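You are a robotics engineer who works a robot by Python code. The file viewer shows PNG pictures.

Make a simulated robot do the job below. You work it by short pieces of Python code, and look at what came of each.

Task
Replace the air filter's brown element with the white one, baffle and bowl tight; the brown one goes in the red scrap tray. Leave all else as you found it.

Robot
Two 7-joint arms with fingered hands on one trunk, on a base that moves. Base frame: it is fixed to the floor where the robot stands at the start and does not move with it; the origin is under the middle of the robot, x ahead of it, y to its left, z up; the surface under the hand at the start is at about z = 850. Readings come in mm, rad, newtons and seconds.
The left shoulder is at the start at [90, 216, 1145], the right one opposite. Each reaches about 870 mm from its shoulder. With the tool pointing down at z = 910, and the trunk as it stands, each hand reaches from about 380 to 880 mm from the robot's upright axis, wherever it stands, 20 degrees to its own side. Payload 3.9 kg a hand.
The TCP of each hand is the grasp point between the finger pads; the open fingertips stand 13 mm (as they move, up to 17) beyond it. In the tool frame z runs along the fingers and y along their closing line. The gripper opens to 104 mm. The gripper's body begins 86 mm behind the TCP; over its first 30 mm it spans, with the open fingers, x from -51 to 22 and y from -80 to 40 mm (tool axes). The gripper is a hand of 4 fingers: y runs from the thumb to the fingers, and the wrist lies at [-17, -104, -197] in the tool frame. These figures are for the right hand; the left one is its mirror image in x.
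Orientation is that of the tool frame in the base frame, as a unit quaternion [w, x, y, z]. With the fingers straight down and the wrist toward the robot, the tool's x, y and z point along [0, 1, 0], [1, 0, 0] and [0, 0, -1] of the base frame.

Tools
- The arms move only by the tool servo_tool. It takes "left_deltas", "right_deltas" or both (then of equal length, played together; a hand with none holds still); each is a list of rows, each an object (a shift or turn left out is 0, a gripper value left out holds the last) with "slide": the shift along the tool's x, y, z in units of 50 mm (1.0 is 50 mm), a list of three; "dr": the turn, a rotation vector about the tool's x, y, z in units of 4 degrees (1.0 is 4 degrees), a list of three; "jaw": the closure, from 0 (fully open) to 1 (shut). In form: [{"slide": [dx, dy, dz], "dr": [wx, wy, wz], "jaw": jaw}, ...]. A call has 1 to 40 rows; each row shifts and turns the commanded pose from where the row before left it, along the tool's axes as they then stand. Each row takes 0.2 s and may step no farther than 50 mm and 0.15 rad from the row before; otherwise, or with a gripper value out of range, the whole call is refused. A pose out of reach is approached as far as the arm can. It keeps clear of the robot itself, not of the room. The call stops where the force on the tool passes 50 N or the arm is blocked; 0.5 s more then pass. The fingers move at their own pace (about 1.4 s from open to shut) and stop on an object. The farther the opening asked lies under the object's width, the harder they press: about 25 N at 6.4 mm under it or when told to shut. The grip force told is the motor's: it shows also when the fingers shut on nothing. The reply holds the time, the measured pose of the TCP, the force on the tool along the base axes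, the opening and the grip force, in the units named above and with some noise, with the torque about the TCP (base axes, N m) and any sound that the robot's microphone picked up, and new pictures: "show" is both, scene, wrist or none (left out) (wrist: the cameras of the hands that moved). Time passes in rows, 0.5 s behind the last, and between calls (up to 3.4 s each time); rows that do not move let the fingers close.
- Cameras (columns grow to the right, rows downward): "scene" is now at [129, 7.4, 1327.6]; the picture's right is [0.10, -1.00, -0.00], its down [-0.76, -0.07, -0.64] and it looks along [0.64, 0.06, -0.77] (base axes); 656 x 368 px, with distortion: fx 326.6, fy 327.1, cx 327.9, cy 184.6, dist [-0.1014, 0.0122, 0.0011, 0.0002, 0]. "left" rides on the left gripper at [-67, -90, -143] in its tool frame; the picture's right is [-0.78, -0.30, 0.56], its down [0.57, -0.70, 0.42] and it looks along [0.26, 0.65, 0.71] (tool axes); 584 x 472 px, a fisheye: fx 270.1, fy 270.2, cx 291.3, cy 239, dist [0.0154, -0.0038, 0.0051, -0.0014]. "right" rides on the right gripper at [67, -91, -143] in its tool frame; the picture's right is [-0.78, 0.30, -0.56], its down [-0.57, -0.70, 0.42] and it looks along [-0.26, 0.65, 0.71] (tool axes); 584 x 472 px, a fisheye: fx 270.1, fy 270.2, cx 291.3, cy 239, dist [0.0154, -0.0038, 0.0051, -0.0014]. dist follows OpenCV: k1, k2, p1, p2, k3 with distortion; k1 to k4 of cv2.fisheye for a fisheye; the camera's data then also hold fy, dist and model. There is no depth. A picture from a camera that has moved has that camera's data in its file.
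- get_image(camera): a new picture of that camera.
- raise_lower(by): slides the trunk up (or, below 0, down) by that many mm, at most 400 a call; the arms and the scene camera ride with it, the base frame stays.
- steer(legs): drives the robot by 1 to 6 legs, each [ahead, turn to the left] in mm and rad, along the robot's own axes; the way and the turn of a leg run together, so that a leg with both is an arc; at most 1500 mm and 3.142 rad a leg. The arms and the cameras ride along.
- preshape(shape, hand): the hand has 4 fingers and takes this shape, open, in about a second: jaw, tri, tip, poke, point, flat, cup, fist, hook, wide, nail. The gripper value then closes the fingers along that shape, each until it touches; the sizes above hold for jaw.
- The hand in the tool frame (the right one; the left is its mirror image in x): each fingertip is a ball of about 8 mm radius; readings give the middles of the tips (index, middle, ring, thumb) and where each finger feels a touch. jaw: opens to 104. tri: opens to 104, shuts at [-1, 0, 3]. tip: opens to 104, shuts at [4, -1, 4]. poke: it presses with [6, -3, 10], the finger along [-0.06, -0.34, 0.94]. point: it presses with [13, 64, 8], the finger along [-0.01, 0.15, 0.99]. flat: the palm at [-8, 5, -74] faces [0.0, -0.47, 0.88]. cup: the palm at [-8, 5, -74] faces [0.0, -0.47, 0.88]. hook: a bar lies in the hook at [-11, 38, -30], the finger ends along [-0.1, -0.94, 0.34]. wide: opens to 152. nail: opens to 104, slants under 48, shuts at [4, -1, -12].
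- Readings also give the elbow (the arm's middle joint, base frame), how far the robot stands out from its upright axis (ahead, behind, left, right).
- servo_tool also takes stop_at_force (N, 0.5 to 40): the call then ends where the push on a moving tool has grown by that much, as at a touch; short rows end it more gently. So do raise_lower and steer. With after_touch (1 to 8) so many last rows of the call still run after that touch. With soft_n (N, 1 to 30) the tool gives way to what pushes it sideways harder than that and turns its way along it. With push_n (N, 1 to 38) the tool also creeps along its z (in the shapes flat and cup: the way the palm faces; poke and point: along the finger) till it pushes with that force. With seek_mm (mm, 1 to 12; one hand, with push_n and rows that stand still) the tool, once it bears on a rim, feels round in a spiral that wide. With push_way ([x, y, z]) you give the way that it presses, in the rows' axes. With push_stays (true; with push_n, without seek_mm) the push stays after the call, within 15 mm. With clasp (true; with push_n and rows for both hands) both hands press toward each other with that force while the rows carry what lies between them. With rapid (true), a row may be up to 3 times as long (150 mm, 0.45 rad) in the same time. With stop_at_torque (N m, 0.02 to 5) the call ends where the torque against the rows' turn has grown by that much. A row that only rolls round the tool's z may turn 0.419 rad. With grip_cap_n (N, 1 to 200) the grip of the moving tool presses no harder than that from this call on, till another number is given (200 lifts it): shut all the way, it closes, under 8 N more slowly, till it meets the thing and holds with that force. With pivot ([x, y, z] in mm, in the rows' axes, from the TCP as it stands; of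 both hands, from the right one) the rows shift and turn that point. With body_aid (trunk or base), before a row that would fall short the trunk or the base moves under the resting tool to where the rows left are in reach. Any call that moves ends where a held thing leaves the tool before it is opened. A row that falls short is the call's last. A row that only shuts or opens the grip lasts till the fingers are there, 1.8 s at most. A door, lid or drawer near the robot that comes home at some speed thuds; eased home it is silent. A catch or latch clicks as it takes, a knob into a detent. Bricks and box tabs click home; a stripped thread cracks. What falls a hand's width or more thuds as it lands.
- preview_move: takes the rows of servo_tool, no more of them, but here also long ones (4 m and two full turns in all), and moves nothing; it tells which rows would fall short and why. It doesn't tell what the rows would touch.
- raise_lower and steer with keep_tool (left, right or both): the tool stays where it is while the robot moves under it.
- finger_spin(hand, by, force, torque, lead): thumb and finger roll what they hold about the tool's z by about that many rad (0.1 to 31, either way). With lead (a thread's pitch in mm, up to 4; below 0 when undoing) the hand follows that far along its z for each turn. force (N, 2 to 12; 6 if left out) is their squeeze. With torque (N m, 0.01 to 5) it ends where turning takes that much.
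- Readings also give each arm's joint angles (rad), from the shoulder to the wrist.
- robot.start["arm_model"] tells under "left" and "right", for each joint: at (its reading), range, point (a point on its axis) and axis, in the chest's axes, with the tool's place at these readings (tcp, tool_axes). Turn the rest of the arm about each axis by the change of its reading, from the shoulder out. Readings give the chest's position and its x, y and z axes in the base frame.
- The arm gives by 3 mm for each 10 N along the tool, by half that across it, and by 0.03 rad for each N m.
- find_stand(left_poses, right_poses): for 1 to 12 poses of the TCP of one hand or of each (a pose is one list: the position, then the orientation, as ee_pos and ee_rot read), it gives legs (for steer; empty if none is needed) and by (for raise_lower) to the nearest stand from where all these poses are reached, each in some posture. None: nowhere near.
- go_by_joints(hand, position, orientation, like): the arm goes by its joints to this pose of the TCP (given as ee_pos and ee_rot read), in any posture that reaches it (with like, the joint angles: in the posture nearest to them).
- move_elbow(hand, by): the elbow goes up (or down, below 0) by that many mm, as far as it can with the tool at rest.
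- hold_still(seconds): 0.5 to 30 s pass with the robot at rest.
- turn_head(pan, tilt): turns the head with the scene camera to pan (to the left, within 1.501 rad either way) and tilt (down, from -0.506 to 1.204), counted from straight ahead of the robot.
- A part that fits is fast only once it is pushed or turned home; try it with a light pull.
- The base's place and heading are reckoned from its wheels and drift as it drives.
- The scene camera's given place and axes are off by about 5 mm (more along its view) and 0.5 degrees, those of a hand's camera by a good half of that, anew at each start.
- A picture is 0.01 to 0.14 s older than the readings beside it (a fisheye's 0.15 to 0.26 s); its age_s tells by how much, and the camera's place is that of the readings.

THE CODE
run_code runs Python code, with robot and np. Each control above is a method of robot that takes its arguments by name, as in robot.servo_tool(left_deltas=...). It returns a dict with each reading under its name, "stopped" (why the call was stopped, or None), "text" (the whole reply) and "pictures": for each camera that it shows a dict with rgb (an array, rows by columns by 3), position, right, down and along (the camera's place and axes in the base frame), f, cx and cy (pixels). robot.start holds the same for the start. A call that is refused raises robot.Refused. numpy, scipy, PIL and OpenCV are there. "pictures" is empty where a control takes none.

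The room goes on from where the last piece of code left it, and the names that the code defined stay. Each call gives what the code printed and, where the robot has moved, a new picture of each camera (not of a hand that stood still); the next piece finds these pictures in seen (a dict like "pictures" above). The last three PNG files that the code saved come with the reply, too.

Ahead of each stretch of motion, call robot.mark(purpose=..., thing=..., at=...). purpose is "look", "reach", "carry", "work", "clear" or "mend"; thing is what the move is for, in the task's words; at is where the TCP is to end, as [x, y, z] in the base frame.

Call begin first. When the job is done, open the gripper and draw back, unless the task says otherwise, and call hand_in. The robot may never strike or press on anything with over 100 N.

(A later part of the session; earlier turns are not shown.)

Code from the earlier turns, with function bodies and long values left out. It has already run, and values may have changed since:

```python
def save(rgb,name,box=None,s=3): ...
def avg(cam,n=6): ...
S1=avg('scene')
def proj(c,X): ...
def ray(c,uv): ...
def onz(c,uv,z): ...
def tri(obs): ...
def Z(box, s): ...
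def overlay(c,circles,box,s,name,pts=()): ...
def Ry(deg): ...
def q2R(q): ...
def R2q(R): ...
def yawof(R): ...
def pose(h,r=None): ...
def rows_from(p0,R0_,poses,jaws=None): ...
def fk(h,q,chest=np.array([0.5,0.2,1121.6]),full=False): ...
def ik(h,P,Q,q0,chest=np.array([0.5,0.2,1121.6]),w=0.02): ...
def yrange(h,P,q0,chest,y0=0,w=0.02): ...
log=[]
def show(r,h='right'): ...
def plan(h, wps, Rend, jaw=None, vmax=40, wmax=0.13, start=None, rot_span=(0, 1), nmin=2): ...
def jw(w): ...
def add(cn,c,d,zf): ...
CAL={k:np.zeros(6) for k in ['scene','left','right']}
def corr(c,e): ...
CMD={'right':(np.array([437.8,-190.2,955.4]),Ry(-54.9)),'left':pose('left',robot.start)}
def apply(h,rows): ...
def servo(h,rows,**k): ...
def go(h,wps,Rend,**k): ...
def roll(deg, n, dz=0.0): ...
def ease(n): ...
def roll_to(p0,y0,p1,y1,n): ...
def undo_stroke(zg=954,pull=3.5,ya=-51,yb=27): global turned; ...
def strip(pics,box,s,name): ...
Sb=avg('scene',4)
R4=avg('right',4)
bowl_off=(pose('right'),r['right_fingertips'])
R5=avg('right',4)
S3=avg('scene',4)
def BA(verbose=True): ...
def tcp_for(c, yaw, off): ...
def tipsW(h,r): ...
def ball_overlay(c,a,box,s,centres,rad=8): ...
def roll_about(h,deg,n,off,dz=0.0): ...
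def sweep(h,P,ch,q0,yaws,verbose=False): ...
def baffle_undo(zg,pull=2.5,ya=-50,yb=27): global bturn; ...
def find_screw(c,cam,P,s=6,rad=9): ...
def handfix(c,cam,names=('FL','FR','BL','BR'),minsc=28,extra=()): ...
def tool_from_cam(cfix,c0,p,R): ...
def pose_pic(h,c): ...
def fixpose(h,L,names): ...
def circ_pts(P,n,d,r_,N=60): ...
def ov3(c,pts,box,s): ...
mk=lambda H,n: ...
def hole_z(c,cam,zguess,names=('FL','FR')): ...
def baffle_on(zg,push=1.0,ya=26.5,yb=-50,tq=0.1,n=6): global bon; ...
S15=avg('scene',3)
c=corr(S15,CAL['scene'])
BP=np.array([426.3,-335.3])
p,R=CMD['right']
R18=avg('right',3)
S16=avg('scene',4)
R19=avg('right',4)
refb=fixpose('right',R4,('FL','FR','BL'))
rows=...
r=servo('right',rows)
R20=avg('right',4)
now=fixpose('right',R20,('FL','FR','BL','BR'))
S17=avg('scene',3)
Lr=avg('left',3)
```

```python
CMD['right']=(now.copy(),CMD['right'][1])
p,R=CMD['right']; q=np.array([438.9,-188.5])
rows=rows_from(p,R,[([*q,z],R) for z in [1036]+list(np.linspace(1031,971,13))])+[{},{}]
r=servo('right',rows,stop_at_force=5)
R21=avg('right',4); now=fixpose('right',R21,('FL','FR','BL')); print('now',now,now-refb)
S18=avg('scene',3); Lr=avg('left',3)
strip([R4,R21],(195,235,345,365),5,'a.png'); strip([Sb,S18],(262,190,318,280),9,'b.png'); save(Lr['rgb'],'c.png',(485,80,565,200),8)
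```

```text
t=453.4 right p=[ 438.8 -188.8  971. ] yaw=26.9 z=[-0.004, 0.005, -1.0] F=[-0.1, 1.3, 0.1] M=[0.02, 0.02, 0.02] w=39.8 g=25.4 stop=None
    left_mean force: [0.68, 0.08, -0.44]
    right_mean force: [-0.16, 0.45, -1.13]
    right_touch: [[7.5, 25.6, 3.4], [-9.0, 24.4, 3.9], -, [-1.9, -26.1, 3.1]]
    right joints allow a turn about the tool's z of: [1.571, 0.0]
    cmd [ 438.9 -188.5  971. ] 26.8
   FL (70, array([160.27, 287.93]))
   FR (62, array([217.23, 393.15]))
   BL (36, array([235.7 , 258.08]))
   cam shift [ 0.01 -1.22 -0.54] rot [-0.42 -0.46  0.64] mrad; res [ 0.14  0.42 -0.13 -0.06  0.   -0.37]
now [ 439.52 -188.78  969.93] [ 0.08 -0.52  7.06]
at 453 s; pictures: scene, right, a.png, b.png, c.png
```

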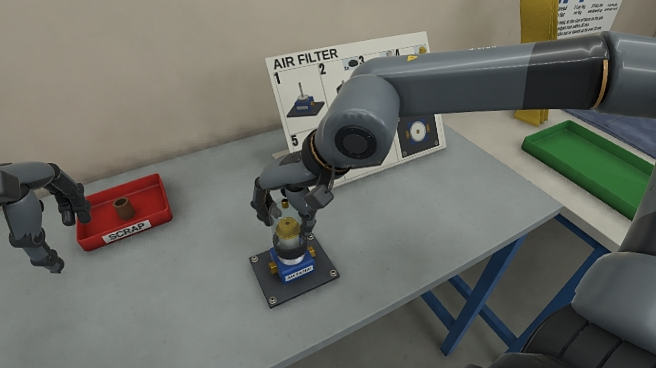

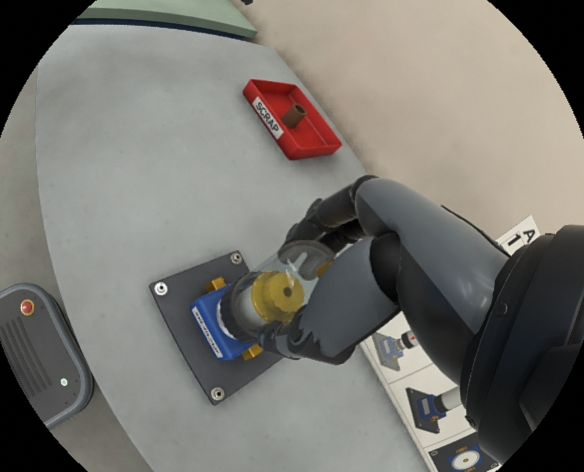

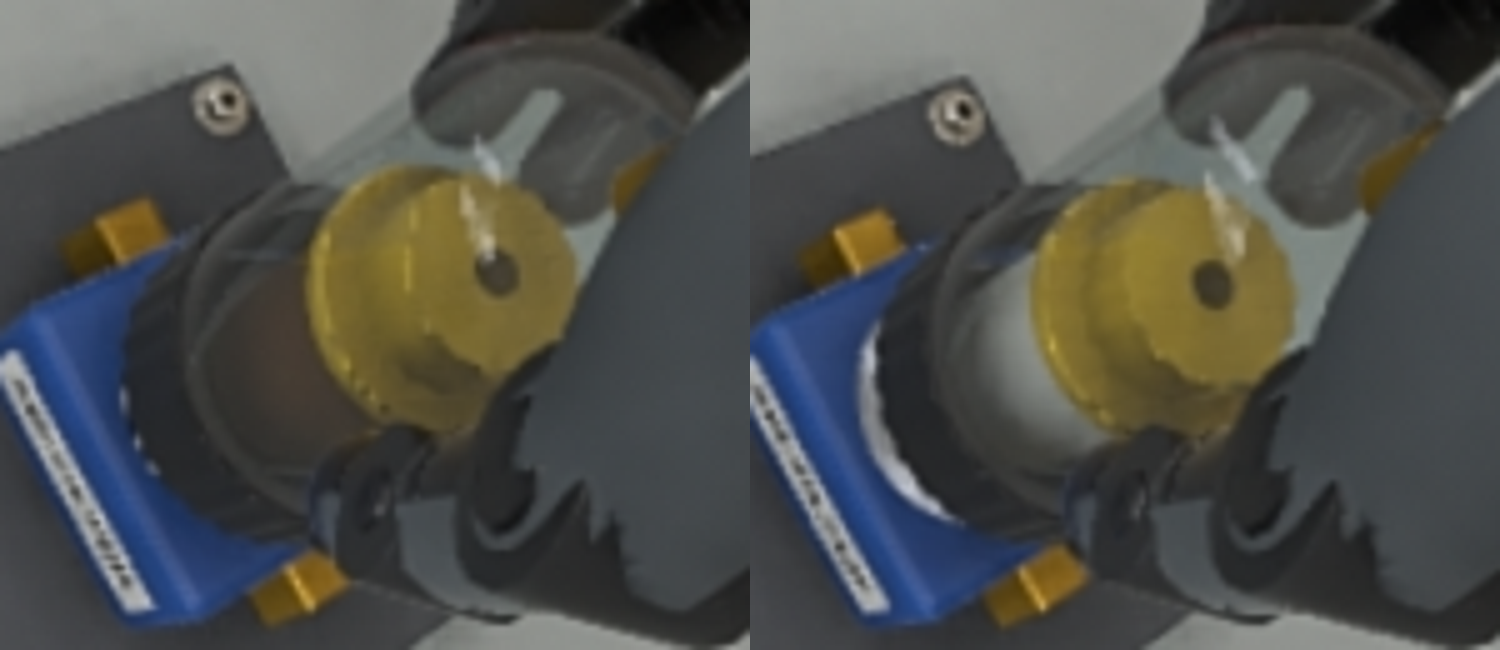

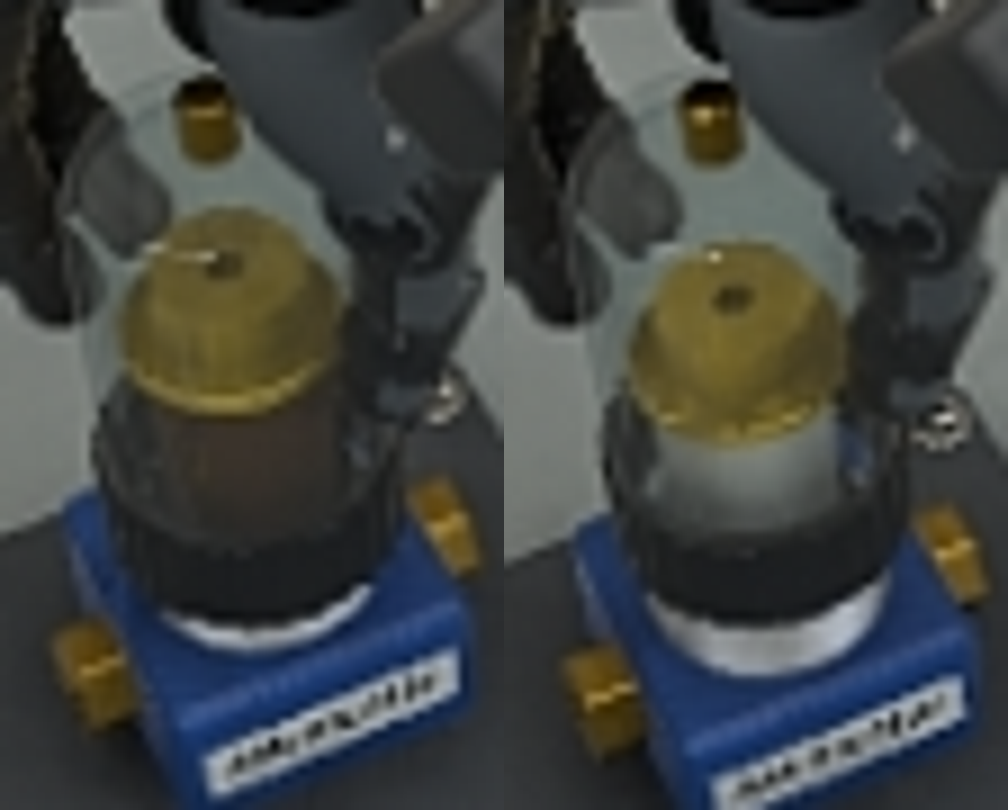

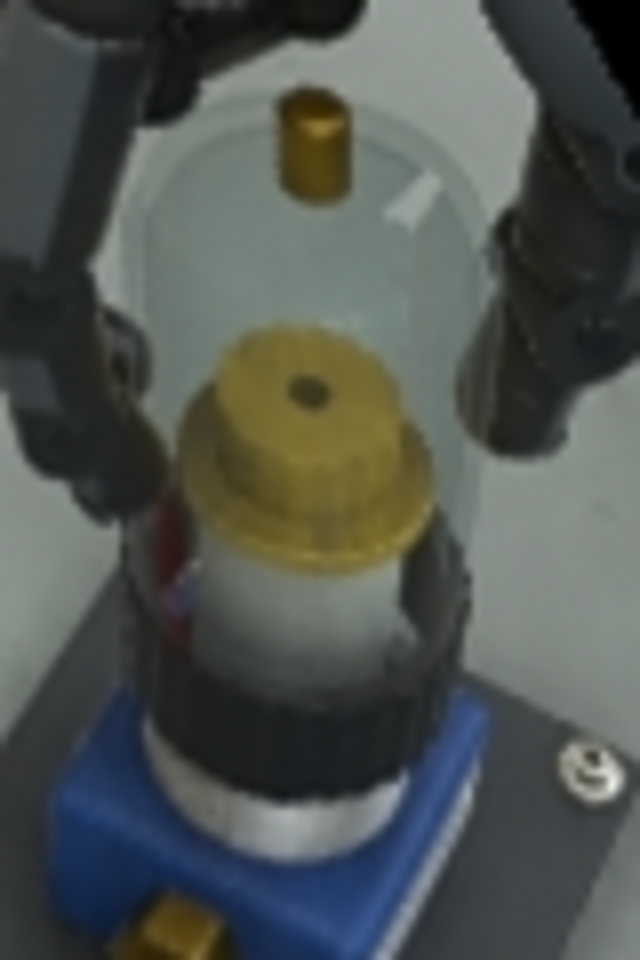

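```python
p,R=CMD['right']; q=p+[0.3,0.2,0]
rows=rows_from(p,R,[(q-[0,0,z],R) for z in np.arange(1.5,18,1.5)])
r=servo('right',rows,stop_at_force=4)
R22=avg('right',4); now=fixpose('right',R22,('FL','FR','BL')); print('now',now,now-refb)
S19=avg('scene',3); Lr2=avg('left',3)
strip([Sb,S19],(262,190,318,280),9,'b.png'); strip([Lr,Lr2],(490,85,560,200),8,'c.png')
```

```text
t=456.0 right p=[ 438.4 -187.8  959.2] yaw=26.9 z=[-0.003, 0.002, -1.0] F=[0.3, -0.9, 1.3] M=[0.01, -0.03, 0.03] w=39.8 g=24.8 stop=stopped in row 10 (right hand): the force on the tool changed by as much as was asked; the commanded pose now lies on the row's line, as far along as the tool got
    right_touch: [[7.7, 25.1, 4.5], [-9.1, 24.0, 4.4], -, [0.0, -26.0, 2.5]]
    right joints allow a turn about the tool's z of: [1.571, 0.0]
    stopped in row 10 (right hand): the force on the tool changed by as much as was asked; the commanded pose now lies on the row's line, as far along as the tool got
    cmd [ 438.4 -187.8  959.2] 26.9
   FL (70, array([162.41, 285.15]))
   FR (62, array([221.79, 394.57]))
   BL (42, array([240.24, 254.53]))
   cam shift [-0.38 -0.33 -0.8 ] rot [ 0.05 -0.22  0.29] mrad; res [ 0.1   0.32 -0.16 -0.06  0.05 -0.27]
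now [ 439.55 -188.3   958.22] [ 0.11 -0.04 -4.66]
at 456 s; pictures: scene, right, b.png, c.png
```

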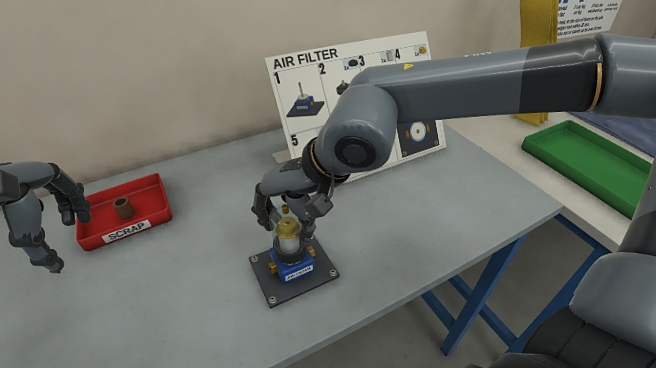

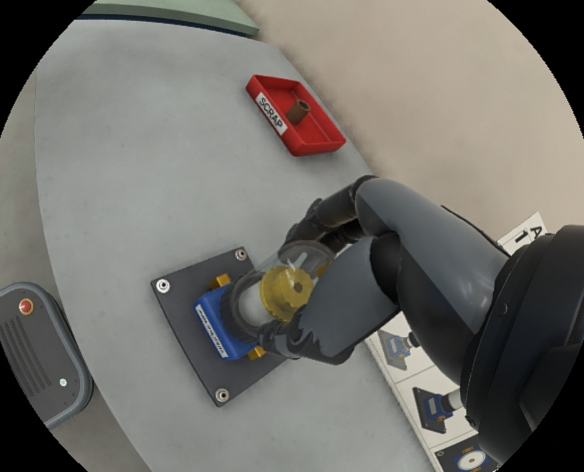

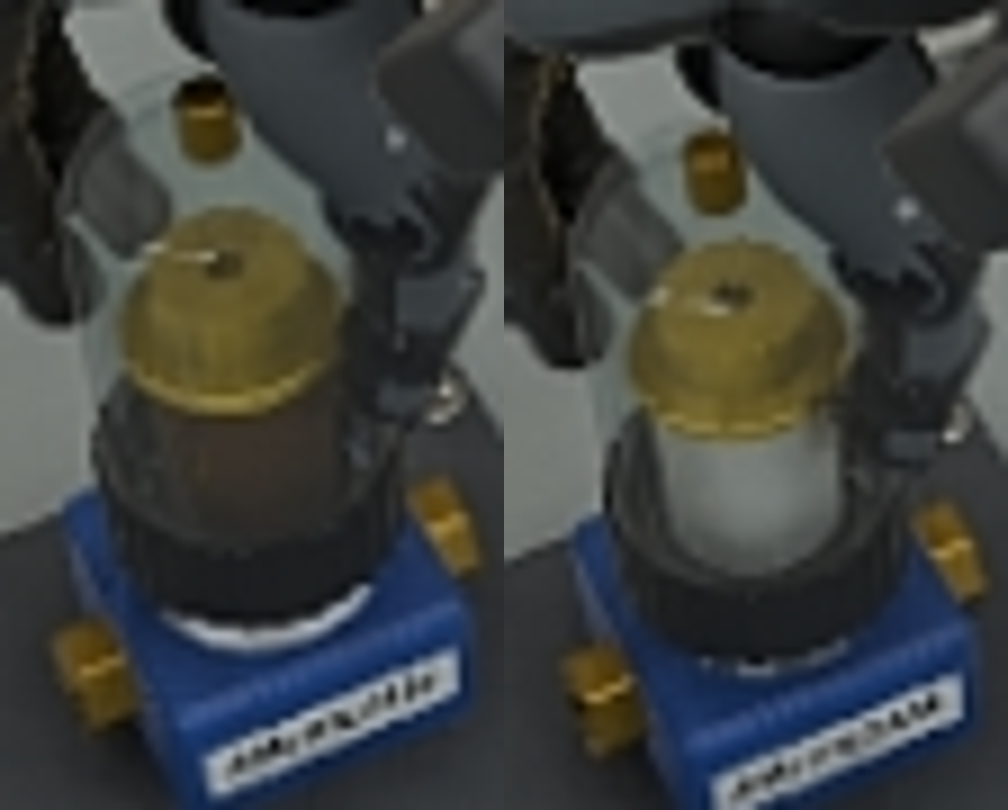

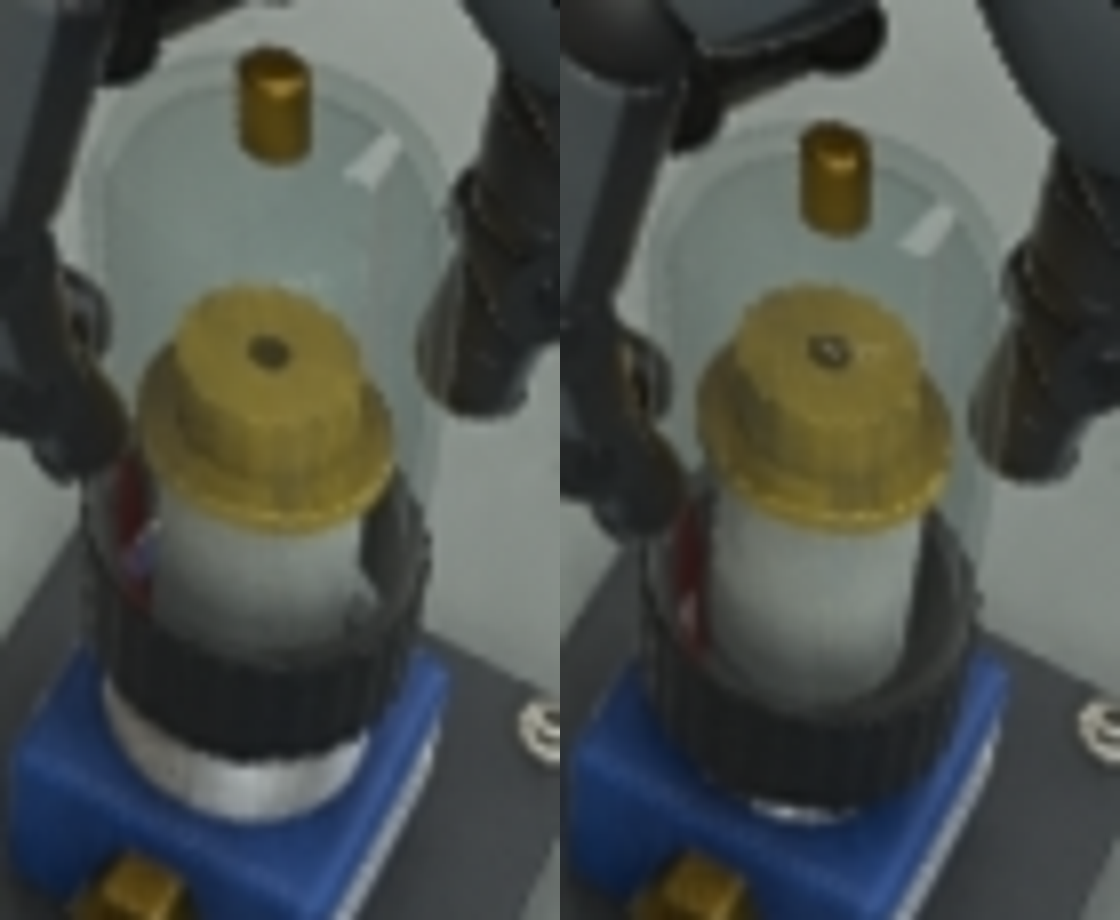

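```python
robot.mark(purpose="work", thing="bowl: screw on and tighten", at=[438,-189,951])
AXb=np.array([438.1,-188.6]); CMD['right']=(np.array([438.4,-188.0,958.8]),Ry(26.8))
rows=[{'slide':[0,0,1.5/50]}]+roll_to([438.4,-188.0,957.3],26.8,[*AXb,956.3],-50,12)+[{},{},{}]
r=servo('right',rows,stop_at_torque=0.2); won=77
def bowl_on(zg,push=1.0,ya=27,yb=-50.5,tq=0.2,n=6):
    global won
    p,R=CMD['right']
    rows=[{'jaw':jw(60)}]+roll_to(p,yawof(R),[*AXb,zg],ya,5)
    rows+=[{'jaw':1.0}]+roll_to([*AXb,zg],ya,[*AXb,zg-push],yb,n)+[{},{}]
    r=servo('right',rows,stop_at_torque=tq); won+=ya-yawof(pose('right')[1]); print('on',round(won)); return r
if not r['stopped']:
    r=bowl_on(957.5,push=2)
if not r['stopped']:
    r=bowl_on(957,push=-3)
Lr3=avg('left',3); strip([Lr2,Lr3],(490,85,560,200),8,'c.png')
```

```text
t=459.2 right p=[ 438.4 -188.9  958.8] yaw=-50.1 z=[0.003, -0.003, -1.0] F=[-1.4, -1.1, 3.1] M=[0.03, 0.03, 0.05] w=39.8 g=24.9 stop=None
    left_mean force: [-0.05, 0.05, 0.07]
    right_mean force: [-1.2, -1.85, 2.88]
    right_touch: [[8.0, 24.5, 3.8], [-8.6, 24.1, 4.5], -, [-0.4, -26.2, 2.4]]
    right joints allow a turn about the tool's z of: [0.175, -1.396]
    cmd [ 438.1 -188.6  956.3] -50.0
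t=464.9 right p=[ 438.2 -191.   957.5] yaw=-50.6 z=[0.003, -0.001, -1.0] F=[-3.2, 0.3, 1.0] M=[0.07, 0.06, 0.04] w=40.7 g=24.8 stop=None
    left_mean force: [-0.14, 0.2, -0.17]
    right_mean force: [-2.84, 0.54, 1.99]
    right_touch: [[8.1, 25.1, 4.9], [-9.0, 22.8, 3.3], -, [-1.1, -27.1, 3.3]]
    right joints allow a turn about the tool's z of: [0.175, -1.396]
    cmd [ 438.1 -188.6  955.5] -50.5
on 155
t=469.8 right p=[ 438.5 -189.2  957.6] yaw=-50.2 z=[-0.004, 0.001, -1.0] F=[-3.0, -0.1, -6.9] M=[0.02, -0.03, 0.06] w=39.6 g=24.4 stop=None
    left_mean force: [0.09, -0.26, 0.2]
    right_mean force: [-3.26, 0.05, -7.83]
    right_touch: [[9.1, 23.8, 3.8], [-10.1, 23.6, 4.7], -, [-0.8, -26.8, 3.8]]
    right joints allow a turn about the tool's z of: [0.175, -1.396]
    cmd [ 438.1 -188.6  960. ] -50.5
on 232
at 470 s; pictures: scene, right, c.png
```

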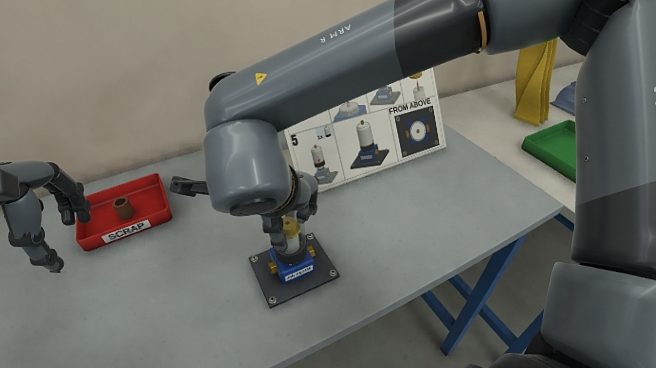

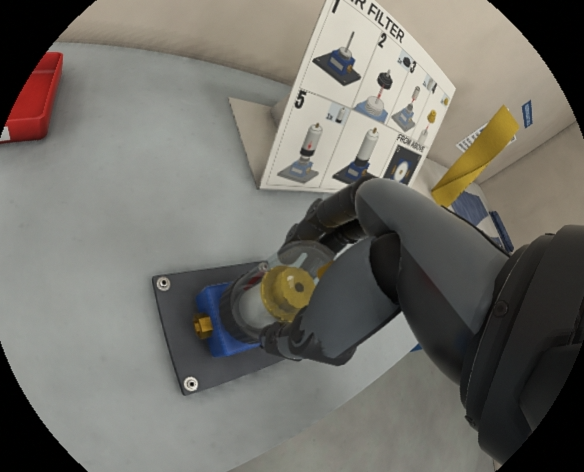

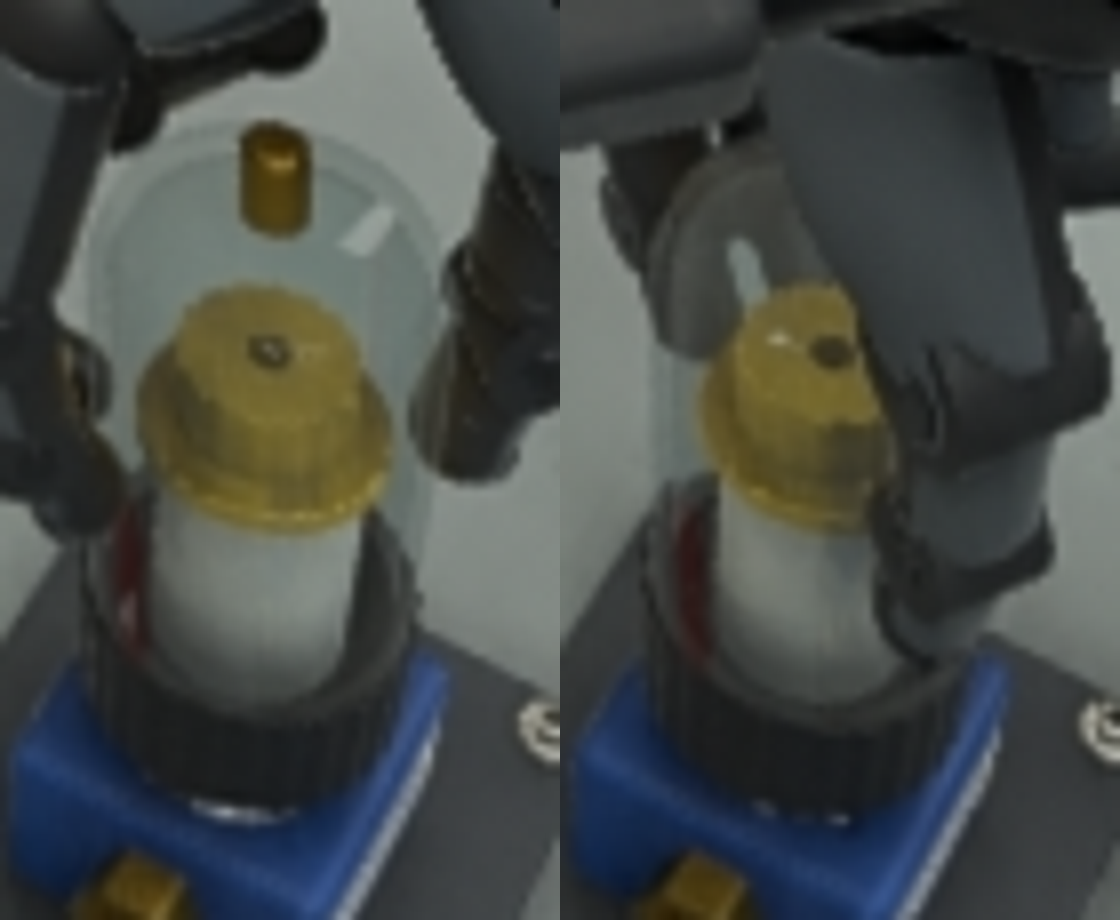

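```python
AXb=np.array([437.5,-188.6])
for i in range(14):
    r=bowl_on(957-(won-232)/360*1.5,push=0.6)
    if r['stopped'] or r['right_moment'][2]>0.15: break
Lr4=avg('left',3); strip([Lr3,Lr4],(490,85,560,200),8,'c.png')
```

```text
t=475.0 right p=[ 438.2 -188.8  957.5] yaw=-50.4 z=[-0.001, -0.003, -1.0] F=[-1.8, 2.0, 0.0] M=[0.08, -0.01, 0.01] w=39.6 g=25.3 stop=None
    left_mean force: [0.19, 0.26, -0.13]
    right_mean force: [-2.01, 1.15, 0.01]
    right_touch: [[6.4, 24.8, 4.4], [-9.1, 24.7, 4.4], -, [-0.8, -26.4, 2.4]]
    right joints allow a turn about the tool's z of: [0.175, -1.396]
    cmd [ 437.5 -188.6  956.4] -50.5
on 309
t=480.5 right p=[ 438.7 -188.8  955.9] yaw=-50.3 z=[-0.003, 0.001, -1.0] F=[0.3, 2.1, 1.3] M=[0.01, 0.0, -0.02] w=39.6 g=25.0 stop=None
    left_mean force: [0.09, 0.0, 0.15]
    right_mean force: [-0.41, 0.85, 0.28]
    right_touch: [[7.5, 24.4, 4.3], [-8.3, 24.5, 4.5], -, [-2.0, -27.6, 2.2]]
    right joints allow a turn about the tool's z of: [0.175, -1.396]
    cmd [ 437.5  -188.6   956.08] -50.5
on 387
t=485.5 right p=[ 437.6 -190.   954.4] yaw=-50.5 z=[0.003, -0.003, -1.0] F=[-2.3, 0.7, 0.7] M=[0.07, 0.05, 0.01] w=40.6 g=25.4 stop=None
    left_mean force: [-0.07, 0.04, 0.47]
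    right_mean force: [-3.26, 0.63, 1.12]
    right_touch: [[9.4, 25.1, 3.8], [-10.0, 23.8, 4.0], -, [-1.1, -26.4, 2.4]]
    right joints allow a turn about the tool's z of: [0.175, -1.396]
    cmd [ 437.5  -188.6   955.76] -50.5
on 464
t=490.4 right p=[ 437.6 -190.2  954.6] yaw=-50.5 z=[0.003, 0.003, -1.0] F=[-2.3, 1.2, -0.6] M=[0.07, 0.03, 0.03] w=40.2 g=24.8 stop=None
    left_mean force: [0.06, 0.35, 0.21]
    right_mean force: [-2.09, 2.14, 0.07]
    right_touch: [[8.4, 25.1, 4.4], [-9.7, 24.4, 3.3], -, [-0.4, -26.2, 3.4]]
    right joints allow a turn about the tool's z of: [0.175, -1.396]
    cmd [ 437.5  -188.6   955.43] -50.5
on 541
t=495.3 right p=[ 437.2 -189.5  955. ] yaw=-50.5 z=[-0.003, 0.001, -1.0] F=[-2.3, 0.5, 0.2] M=[0.09, 0.04, 0.04] w=40.4 g=24.6 stop=None
    left_mean force: [-0.06, 0.08, 0.25]
    right_mean force: [-2.65, 0.73, -0.21]
    right_touch: [[8.2, 24.6, 3.6], [-8.8, 23.5, 4.2], -, [1.2, -26.1, 2.7]]
    right joints allow a turn about the tool's z of: [0.175, -1.396]
    cmd [ 437.5  -188.6   955.11] -50.5
on 619
t=500.1 right p=[ 437.7 -190.4  954.5] yaw=-50.6 z=[0.004, 0.001, -1.0] F=[-1.7, 2.4, 0.3] M=[0.08, 0.05, 0.02] w=40.0 g=25.6 stop=None
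    left_mean force: [-0.22, 0.32, -0.02]
    right_mean force: [-3.14, 1.35, -0.19]
    right_touch: [[9.8, 25.4, 4.7], [-9.4, 22.9, 4.6], -, [-1.0, -26.4, 2.5]]
    right joints allow a turn about the tool's z of: [0.175, -1.396]
    cmd [ 437.5  -188.6   954.79] -50.5
on 697
t=505.3 right p=[ 438.  -189.9  954.1] yaw=-50.4 z=[0.004, -0.005, -1.0] F=[0.1, 3.7, 1.1] M=[0.02, -0.08, 0.04] w=39.1 g=25.7 stop=None
    left_mean force: [0.0, -0.46, 0.2]
    right_mean force: [0.67, 2.94, -0.15]
    right_touch: [[8.5, 24.6, 4.3], [-8.9, 24.1, 3.7], -, [-1.2, -27.1, 3.0]]
    right joints allow a turn about the tool's z of: [0.175, -1.396]
    cmd [ 437.5  -188.6   954.46] -50.5
on 774
t=511.0 right p=[ 438.5 -190.7  952.8] yaw=-50.4 z=[0.0, 0.0, -1.0] F=[-0.4, 0.9, 0.7] M=[0.03, 0.0, 0.02] w=39.4 g=25.1 stop=None
    left_mean force: [-0.04, -0.2, -0.17]
    right_mean force: [0.27, 1.47, -0.26]
    right_touch: [[8.8, 24.3, 4.2], [-9.5, 23.6, 3.8], -, [1.2, -26.5, 2.6]]
    right joints allow a turn about the tool's z of: [0.175, -1.396]
    cmd [ 437.5  -188.6   954.14] -50.5
on 851
t=515.8 right p=[ 437.2 -189.9  954.7] yaw=-50.1 z=[0.005, 0.004, -1.0] F=[-2.2, 0.7, 2.6] M=[0.04, 0.08, 0.07] w=39.2 g=25.2 stop=None
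    left_mean force: [0.25, -0.27, -0.02]
    right_mean force: [-2.62, 0.04, 1.53]
    right_touch: [[8.0, 25.1, 3.9], [-9.0, 22.8, 3.4], -, [-1.5, -25.9, 3.5]]
    right joints allow a turn about the tool's z of: [0.175, -1.396]
    cmd [ 437.5  -188.6   953.82] -50.5
on 928
t=520.6 right p=[ 438.6 -189.   953.7] yaw=-50.6 z=[-0.003, 0.001, -1.0] F=[0.2, 0.2, -0.4] M=[0.03, -0.03, 0.01] w=40.0 g=25.0 stop=None
    left_mean force: [0.22, -0.49, 0.17]
    right_mean force: [-0.24, 0.89, -0.35]
    right_touch: [[7.9, 24.9, 5.0], [-9.0, 23.8, 3.9], -, [-0.6, -26.4, 3.4]]
    right joints allow a turn about the tool's z of: [0.175, -1.396]
    cmd [ 437.5 -188.6  953.5] -50.5
on 1006
t=525.4 right p=[ 437.4 -190.6  952.6] yaw=-50.5 z=[0.0, 0.0, -1.0] F=[-1.9, 2.1, -0.4] M=[0.05, 0.0, 0.06] w=39.7 g=25.4 stop=None
    left_mean force: [-0.04, -0.11, 0.19]
    right_mean force: [-2.45, -0.38, 0.25]
    right_touch: [[9.0, 24.9, 3.6], [-10.6, 24.3, 3.4], -, [0.0, -25.5, 2.6]]
    right joints allow a turn about the tool's z of: [0.175, -1.396]
    cmd [ 437.5  -188.6   953.17] -50.5
on 1084
t=530.6 right p=[ 438.7 -189.   953.7] yaw=-50.5 z=[0.002, 0.001, -1.0] F=[0.4, 1.1, 3.0] M=[0.03, 0.02, 0.03] w=40.1 g=24.7 stop=None
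    left_mean force: [0.12, -0.19, -0.13]
    right_mean force: [0.39, 1.03, 2.87]
    right_touch: [[8.3, 25.5, 4.1], [-9.4, 24.8, 3.9], -, [-0.7, -25.5, 3.2]]
    right joints allow a turn about the tool's z of: [0.175, -1.396]
    cmd [ 437.5  -188.6   952.85] -50.5
on 1161
t=535.8 right p=[ 437.  -190.8  953.8] yaw=-50.5 z=[0.002, 0.001, -1.0] F=[-1.6, 1.0, 0.1] M=[-0.01, 0.01, 0.04] w=39.8 g=24.9 stop=None
    left_mean force: [0.11, -0.18, 0.41]
    right_mean force: [-2.09, 0.56, -0.16]
    right_touch: [[9.4, 25.5, 4.1], [-7.8, 24.4, 3.7], -, [0.4, -25.6, 2.4]]
    right joints allow a turn about the tool's z of: [0.175, -1.396]
    cmd [ 437.5  -188.6   952.53] -50.5
on 1239
t=541.0 right p=[ 438.9 -189.8  954.5] yaw=-50.7 z=[0.001, -0.004, -1.0] F=[-1.8, -0.1, 2.3] M=[0.05, 0.0, 0.03] w=40.0 g=25.5 stop=None
    left_mean force: [0.07, -0.23, 0.32]
    right_mean force: [-2.05, 1.06, 2.63]
    right_touch: [[6.8, 25.1, 3.8], [-8.4, 22.7, 4.2], -, [-0.8, -27.9, 3.3]]
    right joints allow a turn about the tool's z of: [0.175, -1.396]
    cmd [ 437.5  -188.6   952.21] -50.5
on 1316
at 541 s; pictures: scene, right, c.png
```

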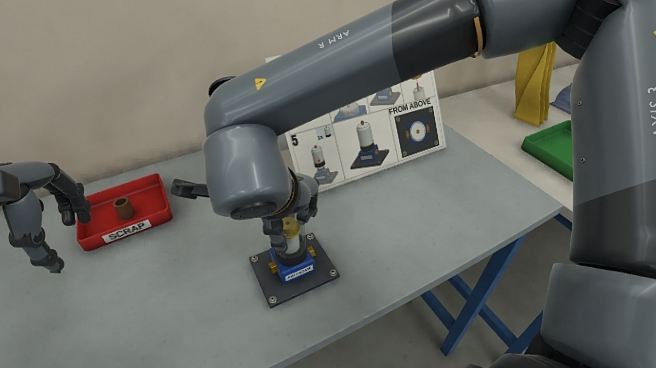

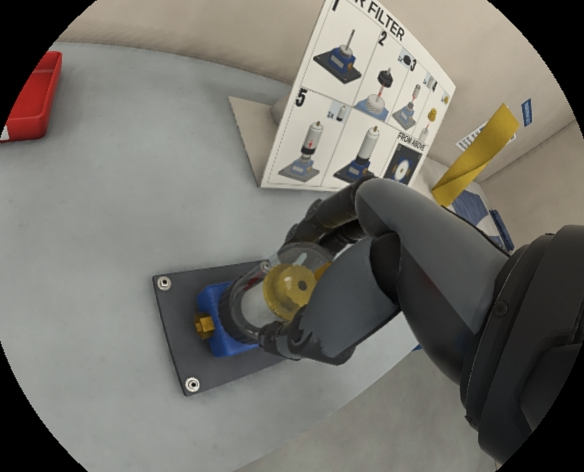

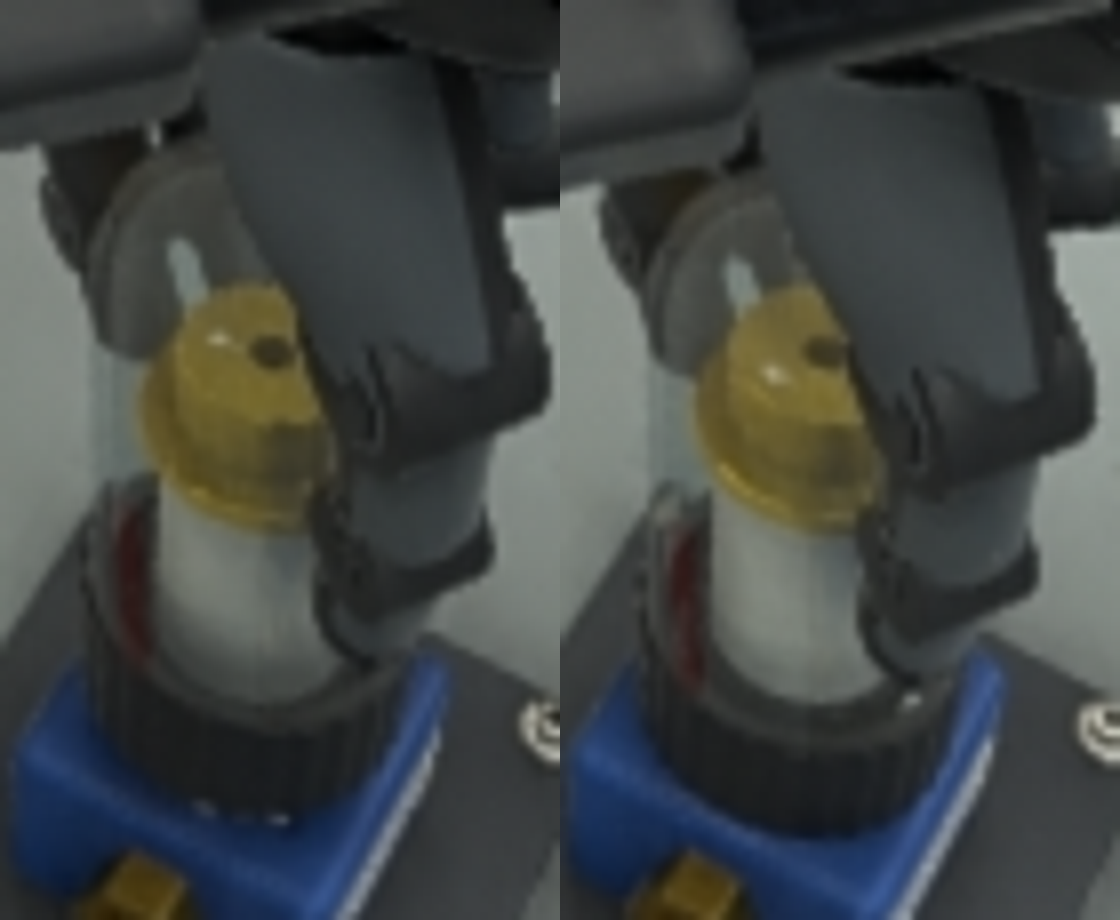

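```python
for i in range(4):
    r=bowl_on(952.5,push=0.4,tq=0.25,n=12)
    if r['stopped'] or r['right_moment'][2]>0.25: break
print(r['right_fingertips'])
R23=avg('right',3)
Lr5=avg('left',3); strip([Lr4,Lr5],(490,85,560,200),8,'c.png')
```

```text
t=547.0 right p=[ 437.6 -190.4  953.6] yaw=-50.5 z=[0.004, 0.001, -1.0] F=[-2.6, 1.8, -0.1] M=[0.02, -0.01, 0.05] w=40.0 g=24.9 stop=None
    left_mean force: [0.01, -0.05, 0.07]
    right_mean force: [-2.26, 1.45, 0.31]
    right_touch: [[7.9, 24.8, 4.2], [-9.3, 23.5, 4.4], -, [-1.5, -28.1, 3.5]]
    right joints allow a turn about the tool's z of: [0.175, -1.396]
    cmd [ 437.5 -188.6  952.1] -50.5
on 1394
t=553.0 right p=[ 438.2 -189.7  952.7] yaw=-45.3 z=[0.003, 0.003, -1.0] F=[-1.4, 0.1, 1.3] M=[0.01, 0.02, 0.25] w=38.7 g=24.6 stop=stopped in row 19 (right hand): the torque grew by the amount asked; the commanded pose is now the measured one
    right_touch: [[8.8, 24.0, 3.8], [-10.0, 22.4, 3.8], -, [-0.3, -26.9, 3.8]]
    right joints allow a turn about the tool's z of: [0.349, -1.222]
    stopped in row 19 (right hand): the torque grew by the amount asked; the commanded pose is now the measured one
    cmd [ 438.2 -189.7  952.7] -45.3
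on 1466
[[8.9, 29.0, 3.7], [-11.5, 28.1, 3.4], [-30.0, -4.0, -63.8], [-1.3, -32.4, 2.3]]
at 553 s; pictures: scene, right, c.png
```

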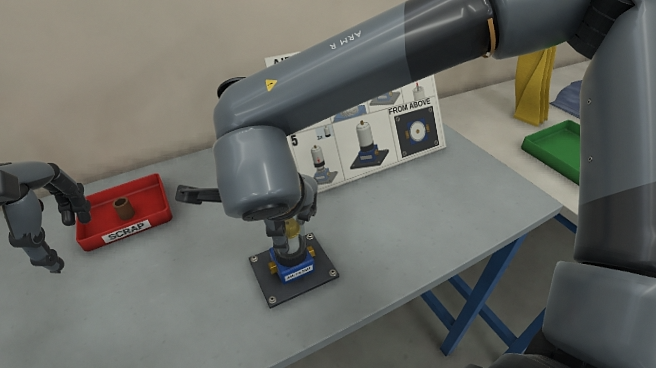

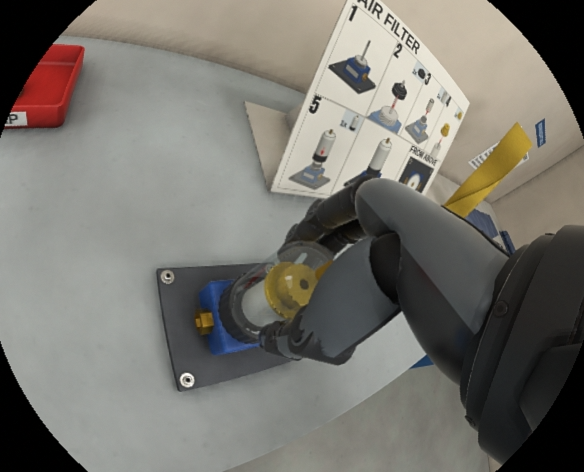

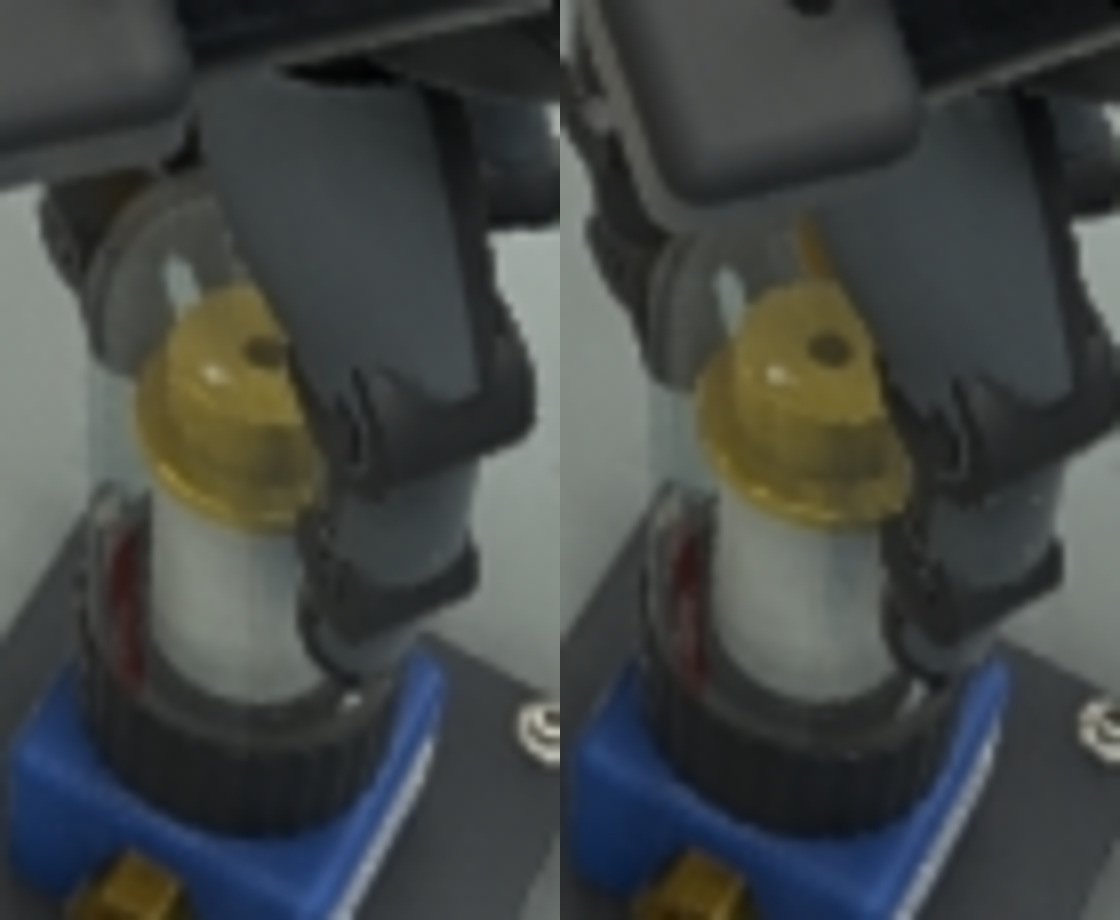

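```python
for i in range(2):
    r=servo('right',roll(-6,3)+[{}]); won+=6
    print(r['right_fingertips'])
    if r['right_moment'][2]>0.6: break
R24=avg('right',3); strip([R23,R24],(205,245,325,365),6,'a.png')
```

```text
t=554.7 right p=[ 438.  -189.5  952.5] yaw=-51.2 z=[0.002, 0.001, -1.0] F=[-0.7, -0.7, 2.8] M=[0.01, 0.0, 0.36] w=38.7 g=24.9 stop=None
    right_touch: [[9.6, 24.8, 4.0], [-9.1, 24.0, 4.4], -, [0.3, -26.8, 3.4]]
    right joints allow a turn about the tool's z of: [0.175, -1.396]
    cmd [ 438.2 -189.7  952.7] -51.3
[[8.9, 29.0, 3.7], [-11.5, 28.1, 3.4], [-30.0, -4.0, -63.8], [-1.3, -32.4, 2.3]]
t=555.8 right p=[ 437.6 -190.4  952.2] yaw=-56.5 z=[0.006, 0.002, -1.0] F=[0.1, -0.9, 3.2] M=[0.0, -0.07, 0.82] w=38.8 g=24.8 stop=None
    right_touch: [[8.8, 25.1, 4.0], [-8.6, 23.1, 4.0], -, [-1.9, -26.1, 3.0]]
    right joints allow a turn about the tool's z of: [0.0, -1.571]
    cmd [ 438.2 -189.7  952.7] -57.3
[[8.9, 29.0, 3.7], [-10.9, 28.8, 3.9], [-30.0, -4.0, -63.8], [-2.6, -31.6, 2.7]]
at 556 s; pictures: scene, right, a.png
```

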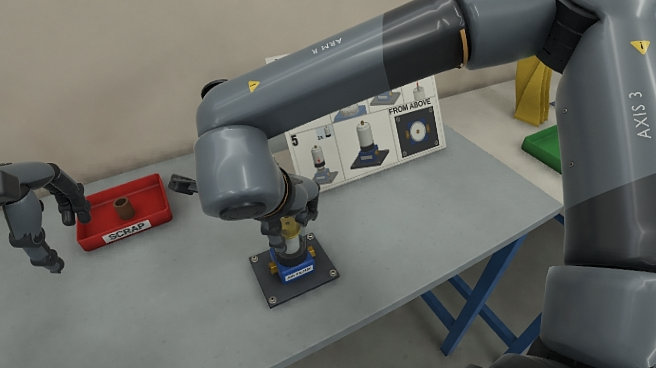

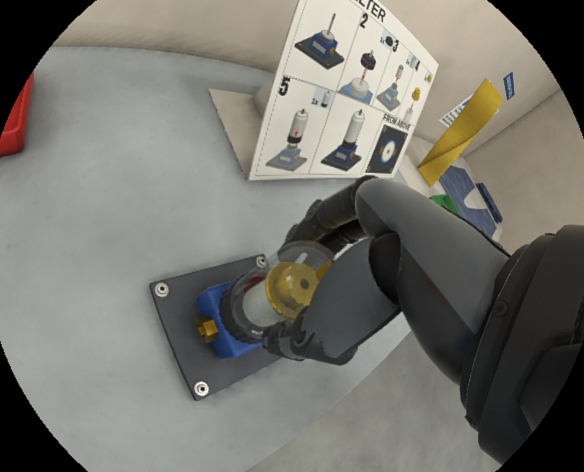

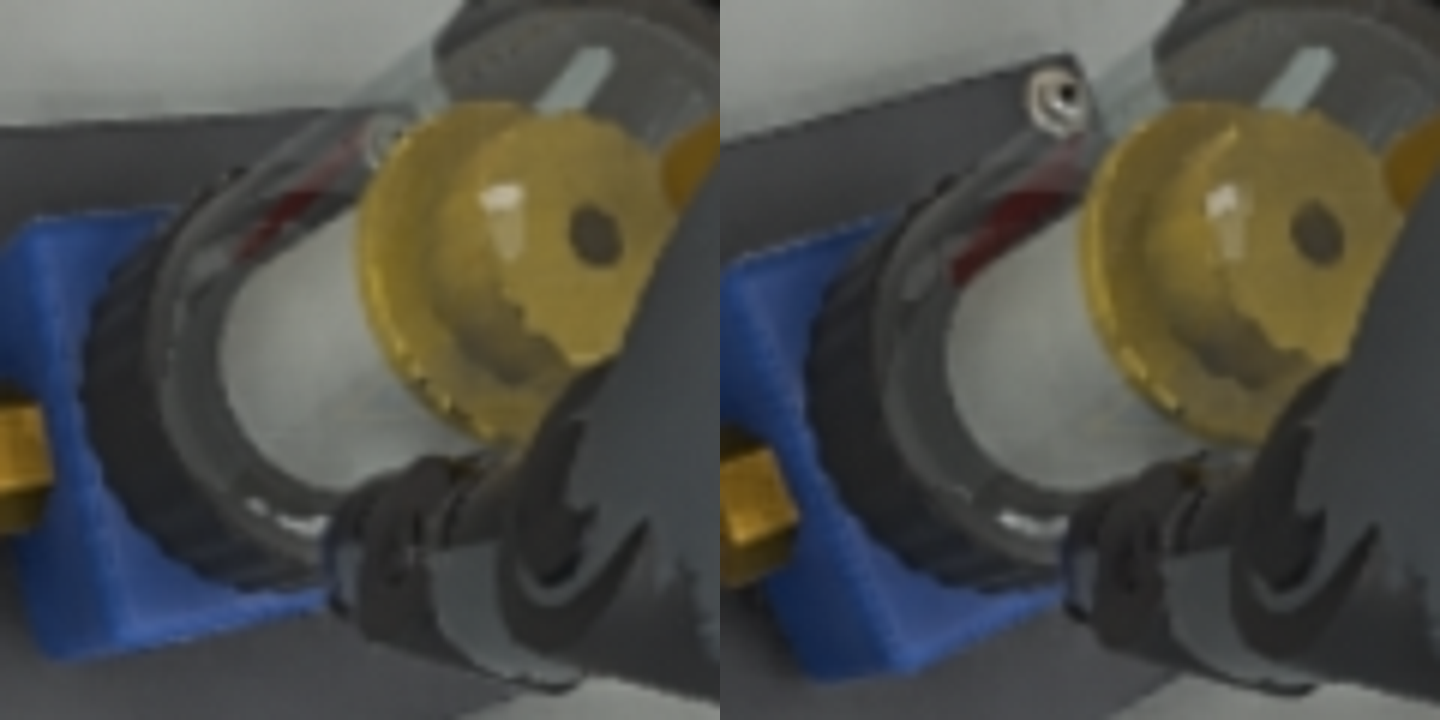

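```python
END=[395,-335,1120]
robot.mark(purpose="clear", thing="bowl, tight on the filter", at=END)
p,R=CMD['right']
rows=[{'jaw':jw(76)}]+go('right',[[p[0],p[1],1030],[425,-235,1085],END],Ry(0),vmax=36,rot_span=(0.05,1))+[{},{}]
rows[6]['jaw']=0.0
lrows=[{} for x in rows]; lrows[1]={'jaw':0.0}
print(robot.preview_move(right_deltas=rows)['text'])
r=show(robot.servo_tool(right_deltas=rows,left_deltas=lrows),'both')
SF=avg('scene',5); LF=avg('left',4); RF=avg('right',4)
strip([S1,SF],(240,195,350,315),6,'a.png'); save(LF['rgb'],'b.png',(455,85,575,255),6); strip([S1,SF],(60,20,460,320),2,'c.png')
print([l for x in log for l in x['text'].split('\n') if 'sound' in l or 'heard' in l])
```

```text
every row is in reach
right fingertips at the last pose, as now bent (base frame): [[423.0, -326.0, 1115.0], [423.0, -346.0, 1115.0], [389.0, -364.0, 1183.0], [362.0, -337.0, 1116.0]]
t=559.9 left p=[ 492.1   80.6 1059.7] yaw=-22.0 z=[0.003, -0.001, -1.0] F=[0.2, 0.6, -0.1] M=[-0.02, -0.01, 0.04] w=104.1 g=0.1 stop=None
t=559.9 right p=[ 394.9 -335.1 1119.2] yaw=-0.3 z=[0.001, -0.004, -1.0] F=[1.2, 0.3, 0.7] M=[0.01, -0.04, 0.01] w=100.1 g=0.1 stop=None
    left_mean force: [-0.51, -0.02, -0.04]
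    right_mean force: [-0.03, -0.29, 0.26]
    left joints allow a turn about the tool's z of: [0.349, -5.934]
    right joints allow a turn about the tool's z of: [1.222, -0.175]
[]
at 560 s; pictures: scene, right, left, a.png, b.png, c.png
```

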